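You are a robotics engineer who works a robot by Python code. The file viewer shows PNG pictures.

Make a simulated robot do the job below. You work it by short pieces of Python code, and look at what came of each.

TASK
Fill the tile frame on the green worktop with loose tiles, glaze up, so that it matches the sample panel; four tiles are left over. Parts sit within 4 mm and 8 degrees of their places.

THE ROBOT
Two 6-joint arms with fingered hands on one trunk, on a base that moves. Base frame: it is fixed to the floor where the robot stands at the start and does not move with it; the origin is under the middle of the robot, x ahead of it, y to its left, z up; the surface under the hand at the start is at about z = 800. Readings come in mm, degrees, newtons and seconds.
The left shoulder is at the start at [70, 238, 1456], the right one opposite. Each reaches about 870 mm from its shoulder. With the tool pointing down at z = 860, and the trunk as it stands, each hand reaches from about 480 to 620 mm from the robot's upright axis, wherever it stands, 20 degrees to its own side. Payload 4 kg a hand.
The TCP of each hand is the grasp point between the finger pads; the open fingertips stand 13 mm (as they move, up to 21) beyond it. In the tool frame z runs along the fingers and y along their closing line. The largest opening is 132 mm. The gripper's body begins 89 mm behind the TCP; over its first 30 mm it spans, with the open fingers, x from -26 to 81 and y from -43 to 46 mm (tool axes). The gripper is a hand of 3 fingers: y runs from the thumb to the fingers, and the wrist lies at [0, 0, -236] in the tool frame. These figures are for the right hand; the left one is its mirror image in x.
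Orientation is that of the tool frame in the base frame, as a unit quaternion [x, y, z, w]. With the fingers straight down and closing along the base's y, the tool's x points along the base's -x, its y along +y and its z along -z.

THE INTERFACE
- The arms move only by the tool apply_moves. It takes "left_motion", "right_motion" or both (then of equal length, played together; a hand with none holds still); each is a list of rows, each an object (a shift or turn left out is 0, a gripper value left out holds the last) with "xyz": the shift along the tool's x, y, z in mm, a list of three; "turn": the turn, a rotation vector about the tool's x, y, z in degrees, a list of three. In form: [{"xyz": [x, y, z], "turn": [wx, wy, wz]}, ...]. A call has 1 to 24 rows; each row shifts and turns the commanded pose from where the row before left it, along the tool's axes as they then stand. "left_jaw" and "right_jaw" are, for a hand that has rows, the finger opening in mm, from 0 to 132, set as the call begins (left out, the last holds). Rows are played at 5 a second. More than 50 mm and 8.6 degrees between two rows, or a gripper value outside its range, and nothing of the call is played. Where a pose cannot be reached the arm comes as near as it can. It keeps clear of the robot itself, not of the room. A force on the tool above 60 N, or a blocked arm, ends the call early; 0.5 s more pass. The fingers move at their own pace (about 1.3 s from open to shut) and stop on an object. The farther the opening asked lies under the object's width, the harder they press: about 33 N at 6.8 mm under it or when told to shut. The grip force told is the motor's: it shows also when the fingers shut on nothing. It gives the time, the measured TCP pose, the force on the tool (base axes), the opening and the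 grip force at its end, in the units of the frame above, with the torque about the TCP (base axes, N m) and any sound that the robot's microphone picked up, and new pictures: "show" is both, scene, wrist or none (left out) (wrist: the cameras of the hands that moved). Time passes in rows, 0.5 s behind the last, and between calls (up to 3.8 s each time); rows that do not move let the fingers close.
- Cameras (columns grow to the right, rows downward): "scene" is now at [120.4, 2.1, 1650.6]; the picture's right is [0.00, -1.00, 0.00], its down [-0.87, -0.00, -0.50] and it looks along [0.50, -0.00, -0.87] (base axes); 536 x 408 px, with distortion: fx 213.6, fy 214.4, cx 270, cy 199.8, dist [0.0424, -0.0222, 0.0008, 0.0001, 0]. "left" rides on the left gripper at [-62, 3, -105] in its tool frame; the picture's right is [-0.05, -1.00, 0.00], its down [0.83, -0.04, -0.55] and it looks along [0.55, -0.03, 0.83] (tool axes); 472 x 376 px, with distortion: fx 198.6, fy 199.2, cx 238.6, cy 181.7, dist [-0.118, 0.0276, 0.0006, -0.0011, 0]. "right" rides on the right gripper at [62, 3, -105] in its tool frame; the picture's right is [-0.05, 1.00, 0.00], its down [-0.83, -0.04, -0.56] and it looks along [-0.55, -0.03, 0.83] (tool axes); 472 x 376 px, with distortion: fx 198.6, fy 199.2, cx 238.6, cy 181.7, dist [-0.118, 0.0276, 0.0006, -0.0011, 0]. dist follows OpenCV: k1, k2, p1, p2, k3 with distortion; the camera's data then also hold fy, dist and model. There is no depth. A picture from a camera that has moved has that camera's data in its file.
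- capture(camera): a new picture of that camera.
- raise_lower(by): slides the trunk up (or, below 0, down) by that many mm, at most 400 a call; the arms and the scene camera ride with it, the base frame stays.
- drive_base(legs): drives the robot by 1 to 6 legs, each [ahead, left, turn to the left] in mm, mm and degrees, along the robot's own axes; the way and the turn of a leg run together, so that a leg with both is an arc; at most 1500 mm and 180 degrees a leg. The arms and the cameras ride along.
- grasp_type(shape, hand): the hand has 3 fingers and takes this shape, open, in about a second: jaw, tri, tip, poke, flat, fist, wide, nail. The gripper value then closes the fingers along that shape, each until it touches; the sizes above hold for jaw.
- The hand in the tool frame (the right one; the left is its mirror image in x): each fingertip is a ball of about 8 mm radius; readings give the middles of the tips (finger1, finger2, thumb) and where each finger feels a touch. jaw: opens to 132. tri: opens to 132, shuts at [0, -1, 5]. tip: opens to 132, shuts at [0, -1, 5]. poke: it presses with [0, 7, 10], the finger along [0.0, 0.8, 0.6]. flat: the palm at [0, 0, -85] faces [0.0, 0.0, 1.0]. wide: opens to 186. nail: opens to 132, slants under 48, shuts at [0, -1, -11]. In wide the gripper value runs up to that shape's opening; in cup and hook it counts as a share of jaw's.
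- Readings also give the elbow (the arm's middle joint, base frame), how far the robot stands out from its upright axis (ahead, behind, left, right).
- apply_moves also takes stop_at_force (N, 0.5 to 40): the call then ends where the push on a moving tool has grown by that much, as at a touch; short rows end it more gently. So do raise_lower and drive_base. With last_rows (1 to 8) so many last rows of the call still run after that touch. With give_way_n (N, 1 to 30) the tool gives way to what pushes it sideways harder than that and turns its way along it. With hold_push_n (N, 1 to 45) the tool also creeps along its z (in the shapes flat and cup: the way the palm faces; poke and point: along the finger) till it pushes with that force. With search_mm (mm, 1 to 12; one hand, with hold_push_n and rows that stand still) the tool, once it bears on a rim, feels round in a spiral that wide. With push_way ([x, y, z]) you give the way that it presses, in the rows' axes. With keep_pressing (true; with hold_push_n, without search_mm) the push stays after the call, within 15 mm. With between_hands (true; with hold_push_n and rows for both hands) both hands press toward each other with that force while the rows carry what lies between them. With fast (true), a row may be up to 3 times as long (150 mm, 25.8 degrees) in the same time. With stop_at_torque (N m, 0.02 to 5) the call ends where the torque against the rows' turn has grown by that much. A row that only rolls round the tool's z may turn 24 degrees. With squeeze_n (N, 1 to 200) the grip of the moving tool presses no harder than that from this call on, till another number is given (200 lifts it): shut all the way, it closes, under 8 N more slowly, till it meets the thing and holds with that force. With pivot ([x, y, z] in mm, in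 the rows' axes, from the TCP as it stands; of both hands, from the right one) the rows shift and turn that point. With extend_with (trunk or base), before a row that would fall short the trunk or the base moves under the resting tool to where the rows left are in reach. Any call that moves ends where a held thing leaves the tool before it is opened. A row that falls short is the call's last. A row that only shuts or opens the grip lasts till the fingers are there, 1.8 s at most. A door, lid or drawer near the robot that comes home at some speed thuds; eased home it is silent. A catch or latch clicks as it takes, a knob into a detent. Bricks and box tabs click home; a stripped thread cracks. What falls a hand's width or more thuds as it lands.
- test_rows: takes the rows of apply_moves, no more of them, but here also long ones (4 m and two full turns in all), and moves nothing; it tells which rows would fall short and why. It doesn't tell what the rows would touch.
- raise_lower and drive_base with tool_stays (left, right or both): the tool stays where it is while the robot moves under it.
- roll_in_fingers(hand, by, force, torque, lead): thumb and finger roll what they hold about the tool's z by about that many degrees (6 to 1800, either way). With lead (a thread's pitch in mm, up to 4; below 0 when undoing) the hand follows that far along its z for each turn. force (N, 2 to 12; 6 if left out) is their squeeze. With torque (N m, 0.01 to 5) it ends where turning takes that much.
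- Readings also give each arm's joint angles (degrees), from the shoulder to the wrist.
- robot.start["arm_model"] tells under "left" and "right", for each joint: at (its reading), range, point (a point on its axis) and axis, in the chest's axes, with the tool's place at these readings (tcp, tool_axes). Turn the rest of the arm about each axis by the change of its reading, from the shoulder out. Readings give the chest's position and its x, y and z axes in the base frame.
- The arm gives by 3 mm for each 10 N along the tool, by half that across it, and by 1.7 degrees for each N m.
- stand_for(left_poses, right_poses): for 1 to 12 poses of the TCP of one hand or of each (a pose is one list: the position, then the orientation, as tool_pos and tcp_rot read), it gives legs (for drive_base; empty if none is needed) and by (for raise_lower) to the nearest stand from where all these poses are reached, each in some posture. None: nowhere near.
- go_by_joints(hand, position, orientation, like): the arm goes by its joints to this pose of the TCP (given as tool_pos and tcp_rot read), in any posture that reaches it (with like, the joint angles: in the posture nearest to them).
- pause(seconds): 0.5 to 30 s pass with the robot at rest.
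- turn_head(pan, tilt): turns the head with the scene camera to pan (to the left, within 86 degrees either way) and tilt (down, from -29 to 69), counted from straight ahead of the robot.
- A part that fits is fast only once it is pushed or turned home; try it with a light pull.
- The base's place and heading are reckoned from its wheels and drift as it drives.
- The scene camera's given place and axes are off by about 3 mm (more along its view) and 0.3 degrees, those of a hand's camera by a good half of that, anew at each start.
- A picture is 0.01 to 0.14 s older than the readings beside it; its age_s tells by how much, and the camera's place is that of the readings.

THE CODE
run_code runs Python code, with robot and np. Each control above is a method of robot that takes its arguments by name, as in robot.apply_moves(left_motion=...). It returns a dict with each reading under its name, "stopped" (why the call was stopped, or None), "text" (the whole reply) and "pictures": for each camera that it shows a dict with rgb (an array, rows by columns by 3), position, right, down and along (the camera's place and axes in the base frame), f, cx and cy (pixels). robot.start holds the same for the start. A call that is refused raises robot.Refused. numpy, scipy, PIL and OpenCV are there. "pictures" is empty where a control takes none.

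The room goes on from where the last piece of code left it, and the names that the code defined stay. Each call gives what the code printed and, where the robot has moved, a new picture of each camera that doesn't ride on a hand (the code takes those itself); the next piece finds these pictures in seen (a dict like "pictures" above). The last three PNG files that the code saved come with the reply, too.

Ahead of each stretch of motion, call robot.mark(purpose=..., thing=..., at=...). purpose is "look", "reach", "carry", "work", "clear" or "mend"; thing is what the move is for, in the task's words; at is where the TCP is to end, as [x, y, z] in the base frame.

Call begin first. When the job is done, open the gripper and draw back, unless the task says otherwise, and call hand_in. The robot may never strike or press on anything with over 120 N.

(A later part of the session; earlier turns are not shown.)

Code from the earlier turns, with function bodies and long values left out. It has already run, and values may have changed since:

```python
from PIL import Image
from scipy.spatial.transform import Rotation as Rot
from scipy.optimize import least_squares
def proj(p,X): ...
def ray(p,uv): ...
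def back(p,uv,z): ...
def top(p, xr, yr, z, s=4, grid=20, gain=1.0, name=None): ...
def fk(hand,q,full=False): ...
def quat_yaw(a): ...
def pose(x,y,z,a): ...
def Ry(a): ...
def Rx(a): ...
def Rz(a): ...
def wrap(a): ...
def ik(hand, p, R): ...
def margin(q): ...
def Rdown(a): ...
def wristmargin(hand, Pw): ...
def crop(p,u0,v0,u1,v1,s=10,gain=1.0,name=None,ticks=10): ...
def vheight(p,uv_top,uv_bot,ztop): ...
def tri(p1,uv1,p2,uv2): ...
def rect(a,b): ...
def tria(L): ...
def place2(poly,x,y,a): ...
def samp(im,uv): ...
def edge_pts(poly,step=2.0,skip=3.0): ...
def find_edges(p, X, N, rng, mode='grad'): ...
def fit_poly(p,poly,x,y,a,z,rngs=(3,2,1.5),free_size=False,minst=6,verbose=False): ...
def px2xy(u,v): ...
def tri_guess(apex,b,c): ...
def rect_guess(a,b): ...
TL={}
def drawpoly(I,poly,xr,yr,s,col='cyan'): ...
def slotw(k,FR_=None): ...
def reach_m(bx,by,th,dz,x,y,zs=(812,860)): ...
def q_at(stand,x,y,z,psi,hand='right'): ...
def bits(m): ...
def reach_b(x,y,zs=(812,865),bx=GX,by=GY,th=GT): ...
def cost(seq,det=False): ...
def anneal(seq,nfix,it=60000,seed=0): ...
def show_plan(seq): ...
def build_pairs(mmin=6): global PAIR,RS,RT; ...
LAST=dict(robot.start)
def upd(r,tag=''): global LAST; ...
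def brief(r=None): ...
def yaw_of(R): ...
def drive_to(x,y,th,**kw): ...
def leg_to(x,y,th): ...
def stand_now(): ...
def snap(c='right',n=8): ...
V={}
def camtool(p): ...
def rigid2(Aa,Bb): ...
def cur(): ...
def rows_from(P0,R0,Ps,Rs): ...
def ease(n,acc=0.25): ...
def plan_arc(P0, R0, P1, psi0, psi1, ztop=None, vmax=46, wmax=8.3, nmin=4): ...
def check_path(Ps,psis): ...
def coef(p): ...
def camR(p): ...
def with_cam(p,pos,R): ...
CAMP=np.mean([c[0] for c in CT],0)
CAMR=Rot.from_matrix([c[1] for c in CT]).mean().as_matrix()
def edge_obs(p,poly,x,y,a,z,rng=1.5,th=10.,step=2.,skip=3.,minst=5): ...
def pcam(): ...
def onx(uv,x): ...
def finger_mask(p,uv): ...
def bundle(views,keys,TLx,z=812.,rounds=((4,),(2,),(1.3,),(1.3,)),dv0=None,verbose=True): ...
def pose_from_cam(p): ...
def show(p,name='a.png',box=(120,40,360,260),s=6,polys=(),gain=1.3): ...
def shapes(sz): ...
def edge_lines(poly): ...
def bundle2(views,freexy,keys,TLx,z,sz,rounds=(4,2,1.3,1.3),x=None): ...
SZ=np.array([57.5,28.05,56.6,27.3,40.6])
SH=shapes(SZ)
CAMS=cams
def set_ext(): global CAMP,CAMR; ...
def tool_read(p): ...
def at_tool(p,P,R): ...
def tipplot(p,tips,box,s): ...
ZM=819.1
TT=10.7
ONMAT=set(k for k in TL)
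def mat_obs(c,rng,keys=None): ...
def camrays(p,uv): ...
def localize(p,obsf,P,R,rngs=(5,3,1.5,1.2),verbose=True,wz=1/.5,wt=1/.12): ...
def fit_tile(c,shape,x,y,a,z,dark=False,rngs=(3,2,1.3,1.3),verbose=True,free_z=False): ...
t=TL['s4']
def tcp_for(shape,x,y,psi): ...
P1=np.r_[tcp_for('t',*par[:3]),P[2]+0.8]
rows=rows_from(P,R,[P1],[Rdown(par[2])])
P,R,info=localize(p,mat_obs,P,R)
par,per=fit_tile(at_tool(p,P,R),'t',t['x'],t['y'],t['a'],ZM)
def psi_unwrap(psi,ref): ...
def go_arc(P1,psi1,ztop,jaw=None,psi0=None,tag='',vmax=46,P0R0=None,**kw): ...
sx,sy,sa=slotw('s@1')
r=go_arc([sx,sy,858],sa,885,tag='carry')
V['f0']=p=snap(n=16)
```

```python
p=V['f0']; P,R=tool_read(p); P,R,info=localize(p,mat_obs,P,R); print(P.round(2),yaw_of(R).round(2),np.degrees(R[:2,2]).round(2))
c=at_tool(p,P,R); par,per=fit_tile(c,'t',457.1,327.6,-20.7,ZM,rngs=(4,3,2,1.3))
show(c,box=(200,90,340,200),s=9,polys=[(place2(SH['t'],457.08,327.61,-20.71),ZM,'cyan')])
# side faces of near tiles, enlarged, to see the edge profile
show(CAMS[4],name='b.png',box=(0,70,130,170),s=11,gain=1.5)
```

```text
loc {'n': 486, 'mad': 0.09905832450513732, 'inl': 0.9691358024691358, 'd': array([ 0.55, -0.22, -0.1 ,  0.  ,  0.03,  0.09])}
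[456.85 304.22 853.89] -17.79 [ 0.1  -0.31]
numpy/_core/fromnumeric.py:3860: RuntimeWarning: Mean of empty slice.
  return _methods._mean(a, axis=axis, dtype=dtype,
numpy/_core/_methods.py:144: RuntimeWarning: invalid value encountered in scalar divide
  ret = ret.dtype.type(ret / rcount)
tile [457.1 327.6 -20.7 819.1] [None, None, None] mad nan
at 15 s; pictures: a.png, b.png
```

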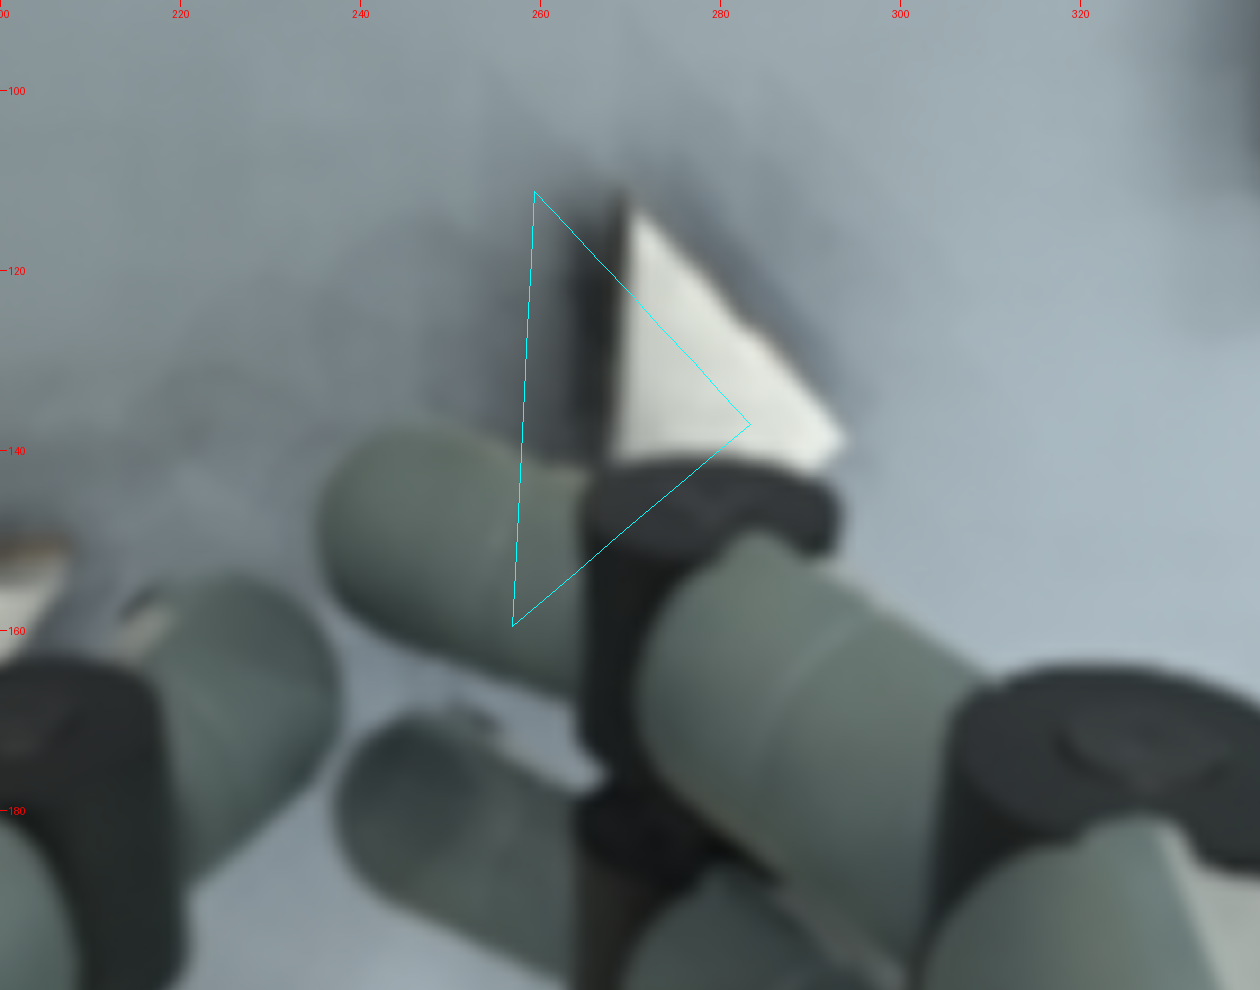

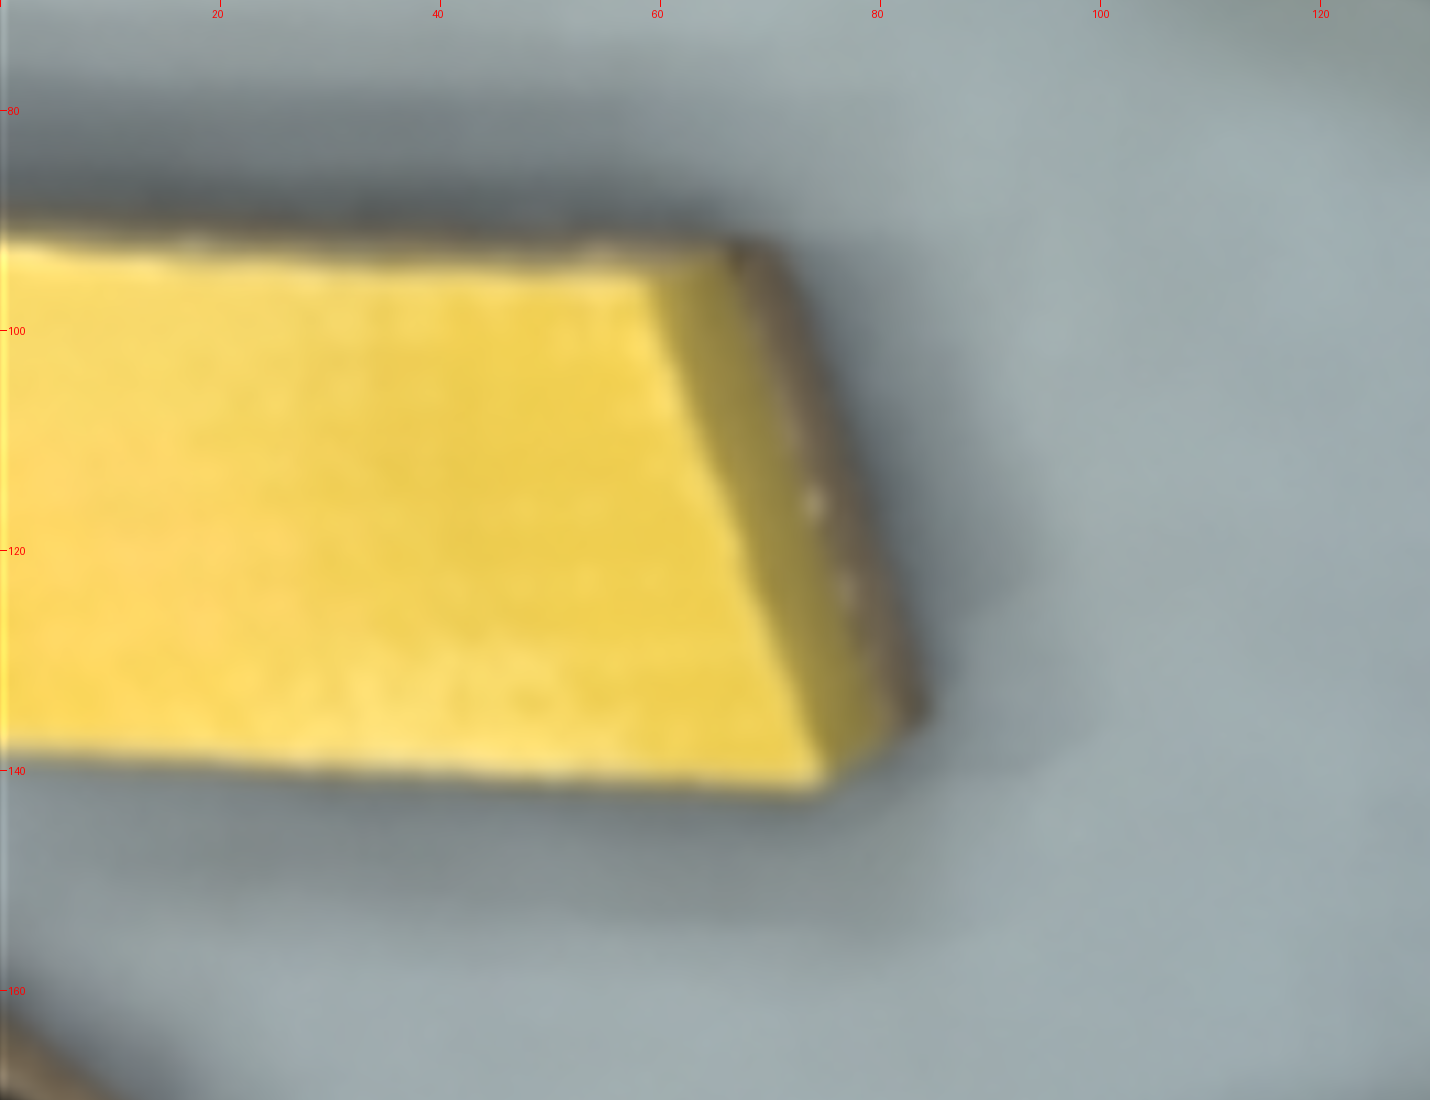

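```python
g=back(c,[(270.3,111),(294.3,138.8)],ZM)[:,:2]; a0=-20.7; cen=(g-place2(SH['t'][[1,0]],0,0,a0)).mean(0); print(g-place2(SH['t'][[1,0]],0,0,a0))
par,per=fit_tile(c,'t',*cen,a0,ZM,rngs=(2,1.3)); TL['s4'].update(x=cen[0],y=cen[1],a=a0)
def move_rel(P,R,P1,psi1,ztop=None,vmax=12,nmin=3,tag='',**kw):
    # P,R: where the tool is by the picture; P1,psi1: where it should be in the same axes
    a0=yaw_of(R); Ps,Rs,_=plan_arc(P,R,np.array(P1,float),a0,psi_unwrap(psi1,a0),ztop,vmax=vmax,nmin=nmin)
    r=upd(robot.apply_moves(right_motion=rows_from(P,R,Ps,Rs),**kw),tag); brief(); return r
P1=np.r_[tcp_for('t',*cen,a0),836]
robot.mark(purpose='mend',thing='small white triangle tile',at=[float(P1[0]),float(P1[1]),822])
r=move_rel(P,R,P1,a0,vmax=14,right_jaw=28,tag='hover')
def look_mat(key=None,n=8,**kw):
    p=snap(n=n); P,R=tool_read(p); P=P+OFFM; P_=P.copy(); P,R,info=localize(p,mat_obs,P,R,**kw); print('tool',P.round(2),yaw_of(R).round(2),np.degrees(R[:2,2]).round(2))
    if key: V[key]=p
    return p,P,R,at_tool(p,P,R)
OFFM=np.zeros(3)
p,P,R,c=look_mat('h3'); par,per=fit_tile(c,'t',*cen,a0,ZM)
show(c,box=(160,100,320,210),s=9,polys=[(place2(SH['t'],*par[:3]),ZM,'cyan')])
```

```text
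[[459.55968011 334.96048158]
 [461.25667925 335.2618391 ]]
tile [460.41 335.11 -20.7  819.1 ] [None, None, None] mad nan
t=16.3 stop=None pos=[458.8, 335.8, 837.8] yaw=-20.51 zax=[0.06 0.34] F=[-0.5, 0.6, -0.1] w=27.8 gf=0.0 tips=[[11.7, 21.2, 4.4], [-11.6, 21.3, 4.8], [-0.7, -22.7, 4.0]] q=[29.4, -9.5, 0.0, 52.8, -8.0, -82.2, -32.0] chest=[-94.0, 167.5, 1404.5]
loc {'n': 477, 'mad': 0.09695667114725023, 'inl': 0.9664570230607966, 'd': array([ 0.24, -0.53,  0.28,  0.09, -0.02,  0.05])}
tool [458.7  335.81 837.11] -20.41 [0.04 0.51]
tile [461.34 334.96 -19.79 819.1 ] [(19, -0.01), (34, -0.02), (23, 0.01)] mad 0.09
at 16 s; pictures: scene, a.png
```

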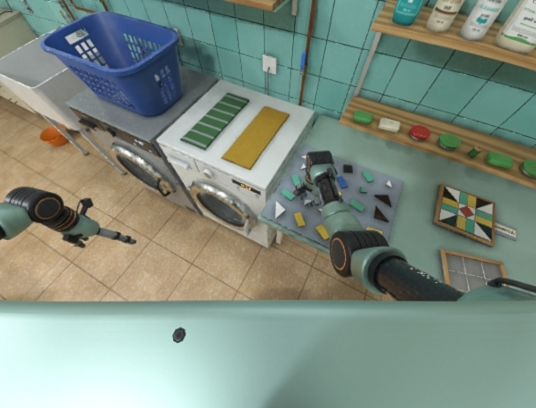

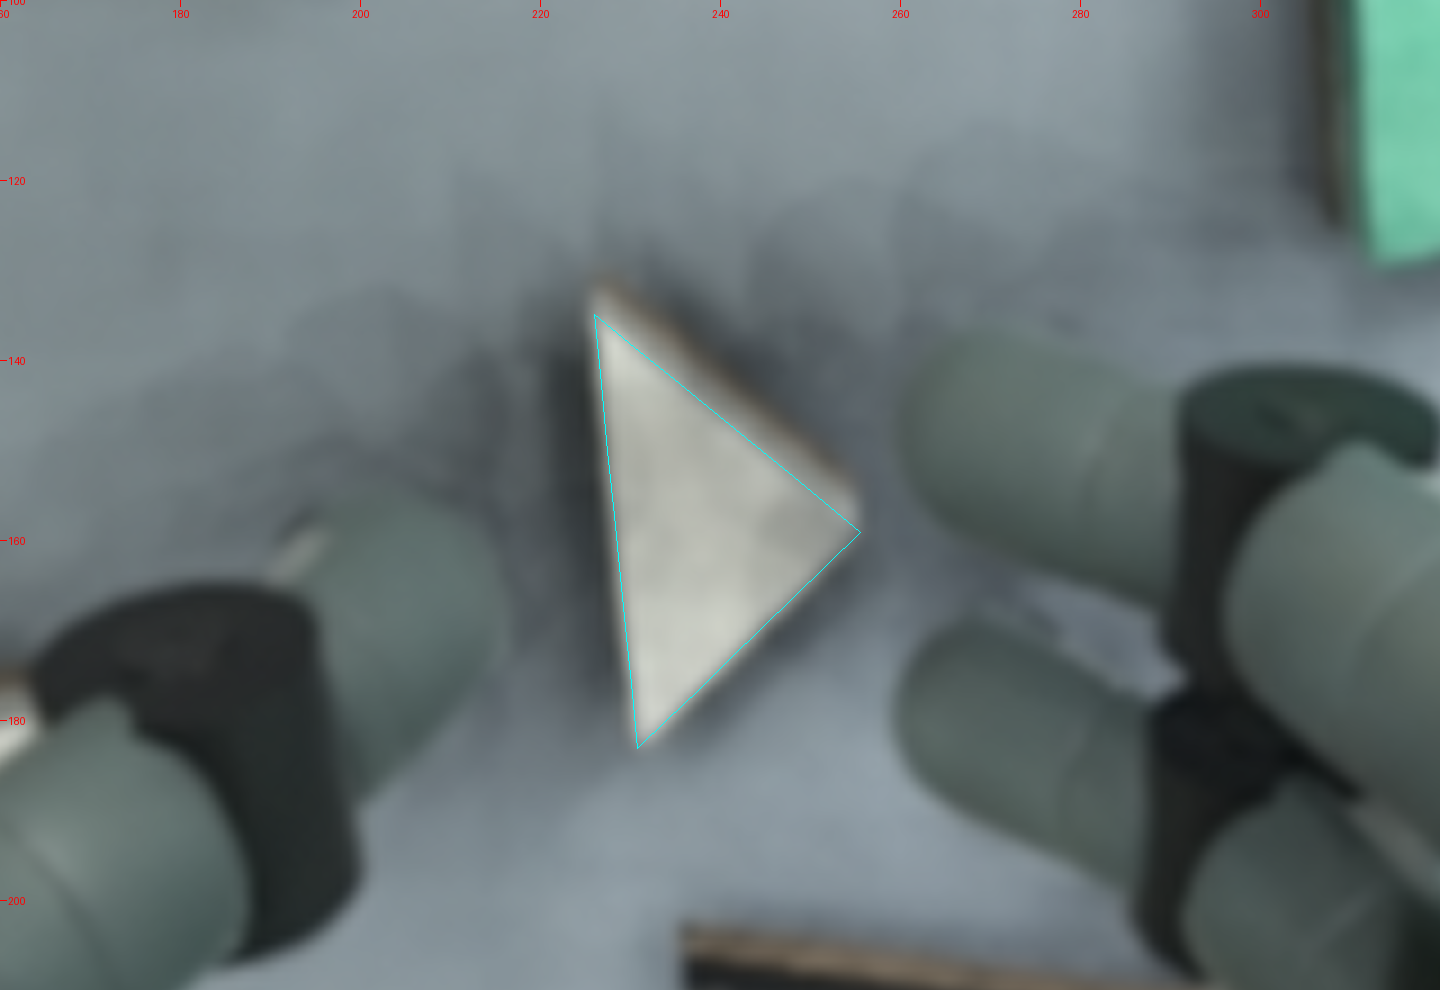

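```python
TL['s4'].update(x=par[0],y=par[1],a=par[2])
GOFF={'t':(-0.1,0.3),'T':(-0.1,-2.9),'R':(0,-0.5),'Q':(0,-0.5)}
def tcp_for(shape,x,y,psi):
    return np.array([x,y])-(Rdown(psi)@np.r_[GOFF[shape],0])[:2]
r=move_rel(P,R,np.r_[tcp_for('t',*par[:3]),823],par[2],vmax=8,tag='down')
p,P,R,c=look_mat('h4')
r=upd(robot.apply_moves(right_motion=[{'xyz':[0,0,0]}]*4,hold_push_n=3),'press'); brief(); print(r['text'].split('head pan')[1], r.get('right_touch'))
p,P,R,c=look_mat('h5')
```

```text
t=17.5 stop=None pos=[461.8, 334.6, 822.7] yaw=-20.17 zax=[ 0.05 -0.36] F=[-0.7, 0.0, 0.3] w=27.8 gf=0.0 tips=[[11.7, 21.2, 4.4], [-11.6, 21.3, 4.8], [-0.7, -22.7, 4.0]] q=[31.4, -9.1, 0.0, 47.0, -8.1, -78.9, -31.7] chest=[-94.0, 167.3, 1404.5]
loc {'n': 464, 'mad': 0.09851243353261507, 'inl': 0.9827586206896551, 'd': array([ 0.13, -0.21,  0.4 ,  0.03,  0.06,  0.07])}
tool [462.   334.01 823.  ] -20.15 [-0.01 -0.27]
t=18.5 stop=None pos=[461.8, 334.9, 822.3] yaw=-20.15 zax=[ 0.05 -0.36] F=[-0.6, 0.0, 3.3] w=28.2 gf=0.1 tips=[[11.7, 21.2, 4.4], [-11.6, 21.3, 4.8], [-0.7, -22.7, 4.0]] q=[31.7, -9.1, 0.0, 46.4, -8.1, -78.7, -31.6] chest=[-94.5, 167.2, 1404.5]
, tilt: [0.1, 60.0] [[13.3, 20.6, 14.1], [-9.8, 20.5, 14.0], [2.0, -26.2, 14.0]]
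loc {'n': 461, 'mad': 0.09918165198087098, 'inl': 0.9913232104121475, 'd': array([ 0.1 , -0.21,  0.37,  0.  ,  0.05,  0.06])}
tool [461.99 334.3  822.56] -20.16 [-0.02 -0.33]
at 19 s; pictures: scene
```

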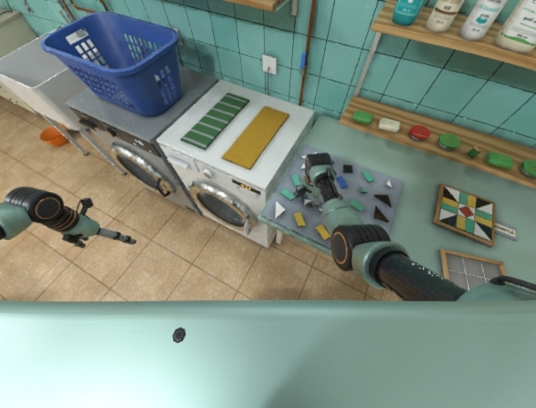

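```python
r=upd(robot.apply_moves(right_motion=[{'xyz':[0,0,0]}],right_jaw=0,squeeze_n=5,hold_push_n=3),'close'); brief(); print(r.get('right_touch'))
p,P,R,c=look_mat('g1'); par,per=fit_tile(c,'t',*par[:3],ZM); print(R.T@(np.r_[par[:2],ZM]-P),par[2]-yaw_of(R))
I1=show(c,name=None,box=(190,115,290,205),s=8,polys=[(place2(SH['t'],*par[:3]),ZM,'cyan')])
r=upd(robot.apply_moves(right_motion=[{'xyz':[0,0,-2]},{'xyz':[0,0,-3]},{'xyz':[0,0,-2]}]),'lift'); brief(); print(r.get('right_touch'))
p2,P2,R2,c2=look_mat('g2')
cc=at_tool(p2,P,R)
I2=show(cc,name=None,box=(190,115,290,205),s=8,polys=[(place2(SH['t'],*par[:3]),ZM,'cyan')])
Image.fromarray(np.hstack([np.array(I1),np.array(I2)])).save('a.png')
```

```text
t=19.2 stop=None pos=[461.7, 334.2, 822.6] yaw=-20.15 zax=[ 0.03 -0.47] F=[-0.5, -1.8, 3.7] w=15.8 gf=0.0 tips=[[11.6, 15.8, 5.0], [-12.6, 15.2, 5.5], [-0.2, -17.2, 4.7]] q=[31.7, -9.1, 0.0, 46.4, -8.2, -78.8, -31.6] chest=[-94.3, 167.3, 1404.9]
[None, None, [1.1, -19.2, 14.8]]
loc {'n': 470, 'mad': 0.0981348666127401, 'inl': 0.9872340425531915, 'd': array([ 0.13, -0.19,  0.19,  0.01,  0.05,  0.06])}
tool [461.94 333.78 822.51] -20.15 [-0.02 -0.4 ]
tile [461.56 335.18 -19.98 819.1 ] [(14, -0.01), (34, -0.05), (13, -0.09)] mad 0.1
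[0.84196904 1.20938908 3.3966989 ] 0.1689983075390984
t=20.3 stop=None pos=[463.4, 334.4, 827.5] yaw=-20.15 zax=[ 0.05 -0.36] F=[-0.9, 0.1, 0.0] w=8.3 gf=4.7 tips=[[11.9, 12.1, 5.4], [-11.9, 12.1, 5.0], [0.1, -12.3, 3.4]] q=[31.1, -9.1, 0.0, 48.5, -8.1, -80.0, -31.9] chest=[-94.2, 167.7, 1405.6]
[[6.5, 7.4, 5.0], [-6.8, 7.0, 5.1], [0.0, -4.9, 3.6]]
loc {'n': 475, 'mad': 0.09837150939605512, 'inl': 0.9894736842105263, 'd': array([-0.45, -0.13,  0.87,  0.07, -0.02, -0.  ])}
tool [462.6  334.02 827.94] -20.17 [ 0.04 -0.24]
at 20 s; pictures: scene, a.png
```

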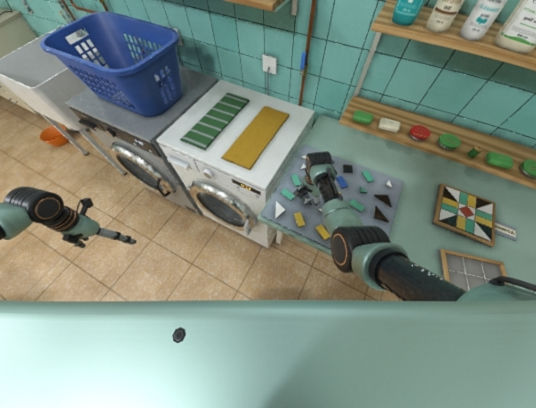

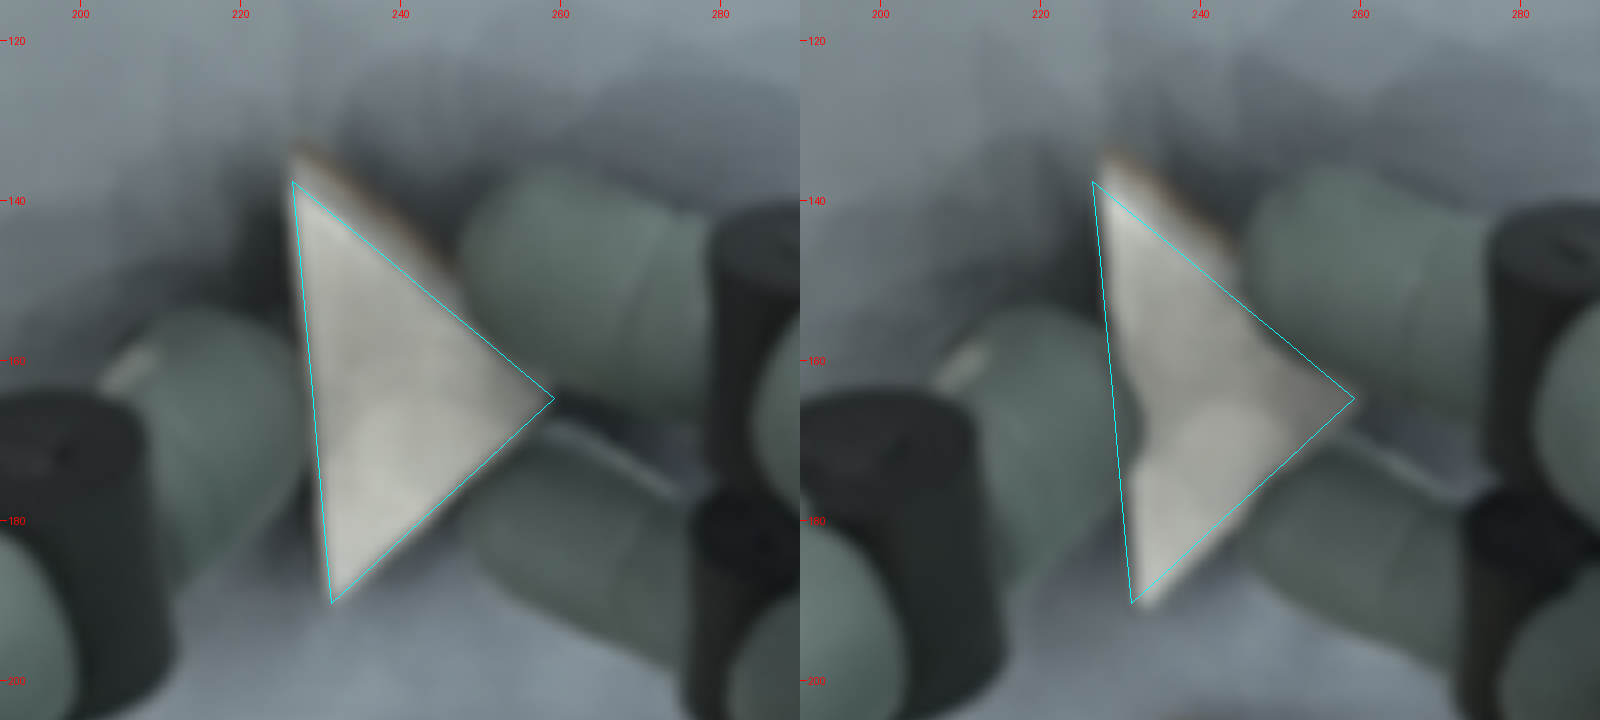

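```python
r=upd(robot.pause(seconds=2.5),'pause'); brief(); print(r.get('right_touch'))
p3=snap(n=16); V['g3']=p3
I3=show(at_tool(p3,P,R),name=None,box=(190,115,290,205),s=8,polys=[(place2(SH['t'],*par[:3]),ZM,'cyan')])
Image.fromarray(np.hstack([np.array(I2),np.array(I3)])).save('a.png')
for q in (p2,p3): fit_tile(at_tool(q,P,R),'t',*par[:3],ZM)
```

```text
t=22.8 stop=None pos=[463.3, 334.4, 827.1] yaw=-20.15 zax=[ 0.05 -0.36] F=[0.9, -0.2, -0.4] w=8.2 gf=4.9 tips=[[11.9, 12.1, 5.4], [-11.9, 12.1, 5.0], [0.1, -12.3, 3.4]] q=[31.1, -9.1, 0.0, 48.3, -8.1, -79.9, -31.8] chest=[-94.0, 167.7, 1405.6]
[[7.0, 9.0, 5.2], [-7.9, 7.4, 4.9], [-1.0, -5.2, 5.4]]
tile [462.12 335.85 -19.73 819.1 ] [(7, 0.1), (21, 0.0), (6, 0.11)] mad 0.1
tile [462.12 335.78 -19.95 819.1 ] [(7, -0.0), (21, 0.0), (6, 0.0)] mad 0.01
at 23 s; pictures: scene, a.png
```

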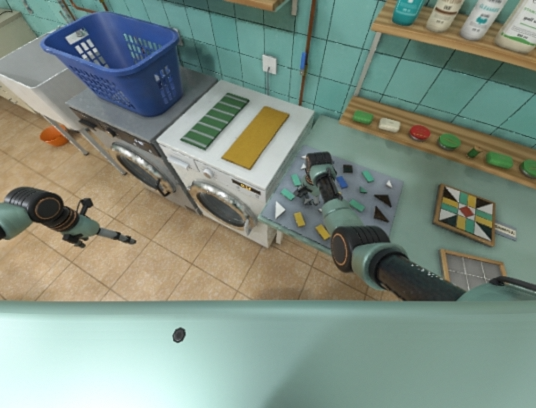

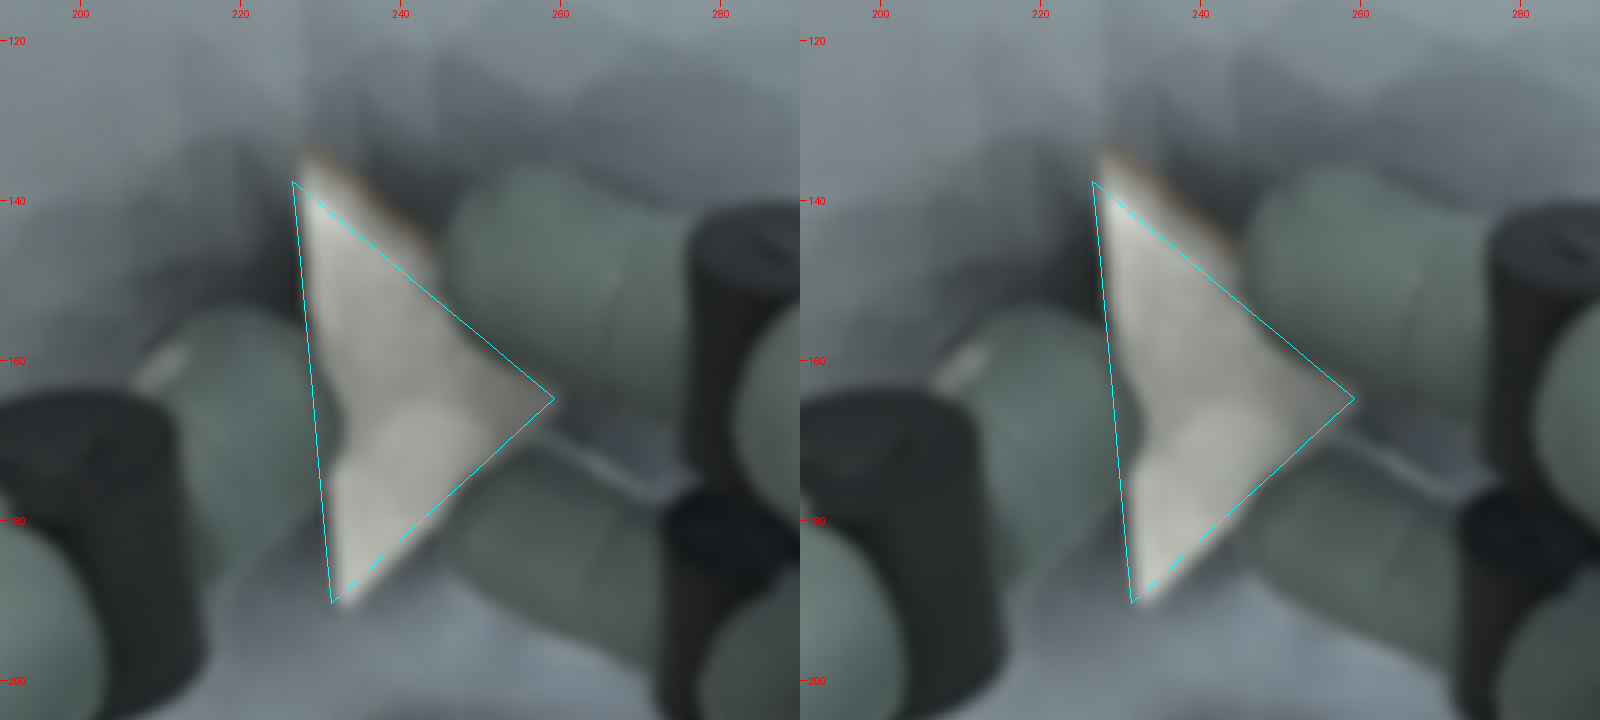

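```python
parh,_=fit_tile(at_tool(p3,P,R),'t',*par[:3],ZM); v=R.T@(np.r_[parh[:2],ZM]-P); HELD=dict(k='s4',s='t',x=v[0],y=v[1],z=v[2],a=parh[2]-yaw_of(R)); print(HELD)
robot.mark(purpose='carry',thing='small white triangle tile',at=[float(sx),float(sy),826])
r=go_arc([sx,sy,850],sa,864,tag='carry')
V['f0']=p=snap(n=16); crop(p,0,0,472,376,s=3.3,name='a.png',ticks=20,gain=1.3); print(r.get('right_touch'))
```

```text
tile [462.12 335.78 -19.95 819.1 ] [(7, -0.0), (21, 0.0), (6, 0.0)] mad 0.01
{'k': 's4', 's': 't', 'x': np.float64(0.5270681615795979), 'y': np.float64(1.9573603908437733), 'z': np.float64(3.3922952057345164), 'a': np.float64(0.1990078831608244)}
rows 17 turn 83 margins (array([29., 14., 99., 42., 78., 20., 24.]), np.float64(14.4))
t=25.2 stop=stopped in row 10 (right hand): the held thing left the tool; the commanded pose is now the measured one pos=[457.3, 40.0, 863.3] yaw=18.53 zax=[ 0.17 -0.32] F=[0.2, -0.4, 0.2] w=0.1 gf=0.1 tips=[[11.6, 8.6, 4.4], [-11.9, 7.3, 5.3], [0.2, -6.8, 4.1]] q=[-2.8, 29.0, 0.0, 93.8, 28.8, -90.5, -74.9] chest=[-94.2, 168.0, 1405.5]
None
at 25 s; pictures: scene, a.png
```

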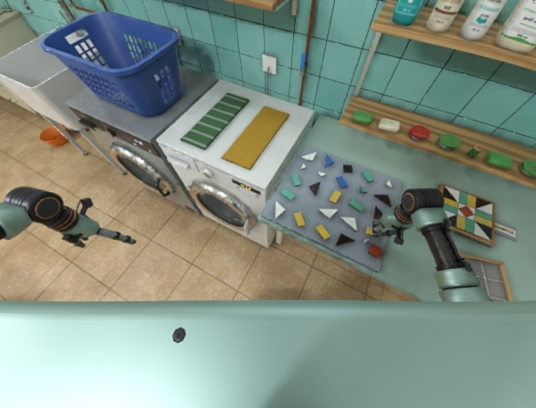

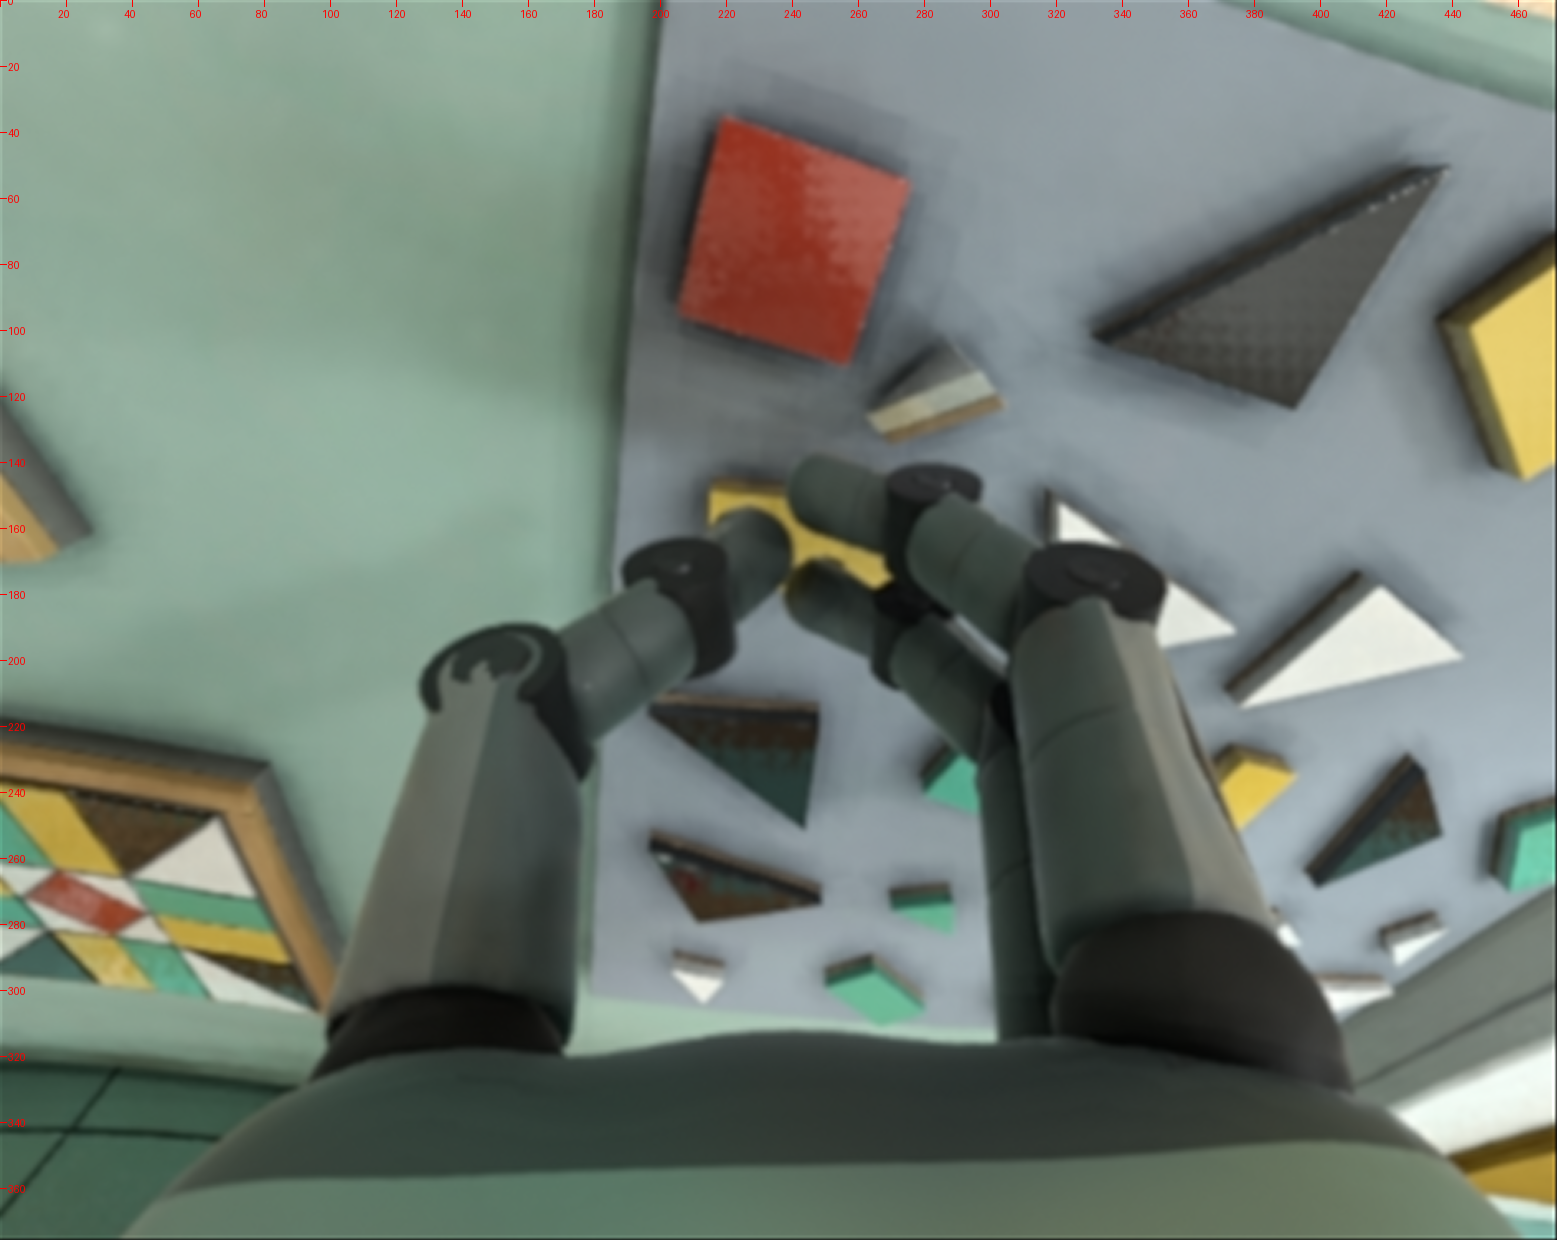

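```python
p,P,R,c=look_mat('d0',n=24,rngs=(6,4,2,1.3))
for k in ['RD','B4','Y1','W3','W2','Y4','B2']:
    t=TL[k]; print(k,np.round([t['x'],t['y'],t['a']],1),end=' '); fit_tile(c,t['s'],t['x'],t['y'],t['a'],ZM,dark=k[0]=='B')
show(c,box=(240,85,330,150),s=16,gain=1.5)
show(c,name='b.png',box=(150,0,472,300),s=4.5,polys=[(place2(SH[t['s']],t['x'],t['y'],t['a']),ZM,'cyan') for k,t in TL.items() if k!='s4'])
ps=snap('scene',4); crop(ps,330,195,410,270,s=14,name='c.png',gain=1.2)
```

```text
loc {'n': 339, 'mad': 0.1280922956653689, 'inl': 0.7640117994100295, 'd': array([-0.69, -0.61, -0.03,  0.05,  0.03, -0.08])}
tool [456.2   40.05 863.56] 18.44 [ 0.04 -0.23]
RD [407.1  27.6  -1.3] tile [408.16  28.4   -2.22 819.1 ] [(23, -0.98), (36, -0.01), (36, -0.09), (14, -1.08)] mad 0.2
B4 [386.2 140.8 -43.4] tile [386.23 140.05 -43.37 819.1 ] [(52, 0.01), None, (52, 0.0)] mad 0.11
Y1 [475.7  54.9 100.3] tile [475.9   54.98 100.41 819.1 ] [(13, 0.01), None, None, None] mad 0.1
W3 [ 469.7  146.3 -106.4] tile [ 469.7   146.26 -106.42  819.1 ] [None, None, None] mad nan
W2 [ 463.5  237.6 -239.5] tile [ 463.63  237.44 -239.56  819.1 ] [(46, -0.1), (71, -0.1), (52, -0.05)] mad 0.1
Y4 [373.9 221.7  62.2] tile [373.78 221.74  62.22 819.1 ] [None, (15, 0.01), (53, 0.0), (4, -0.2)] mad 0.01
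B2 [558.   58.   56.6] tile [559.13  59.65  56.46 819.1 ] [None, (76, -0.0), (52, 0.0)] mad 0.08
at 25 s; pictures: a.png, b.png, c.png
```

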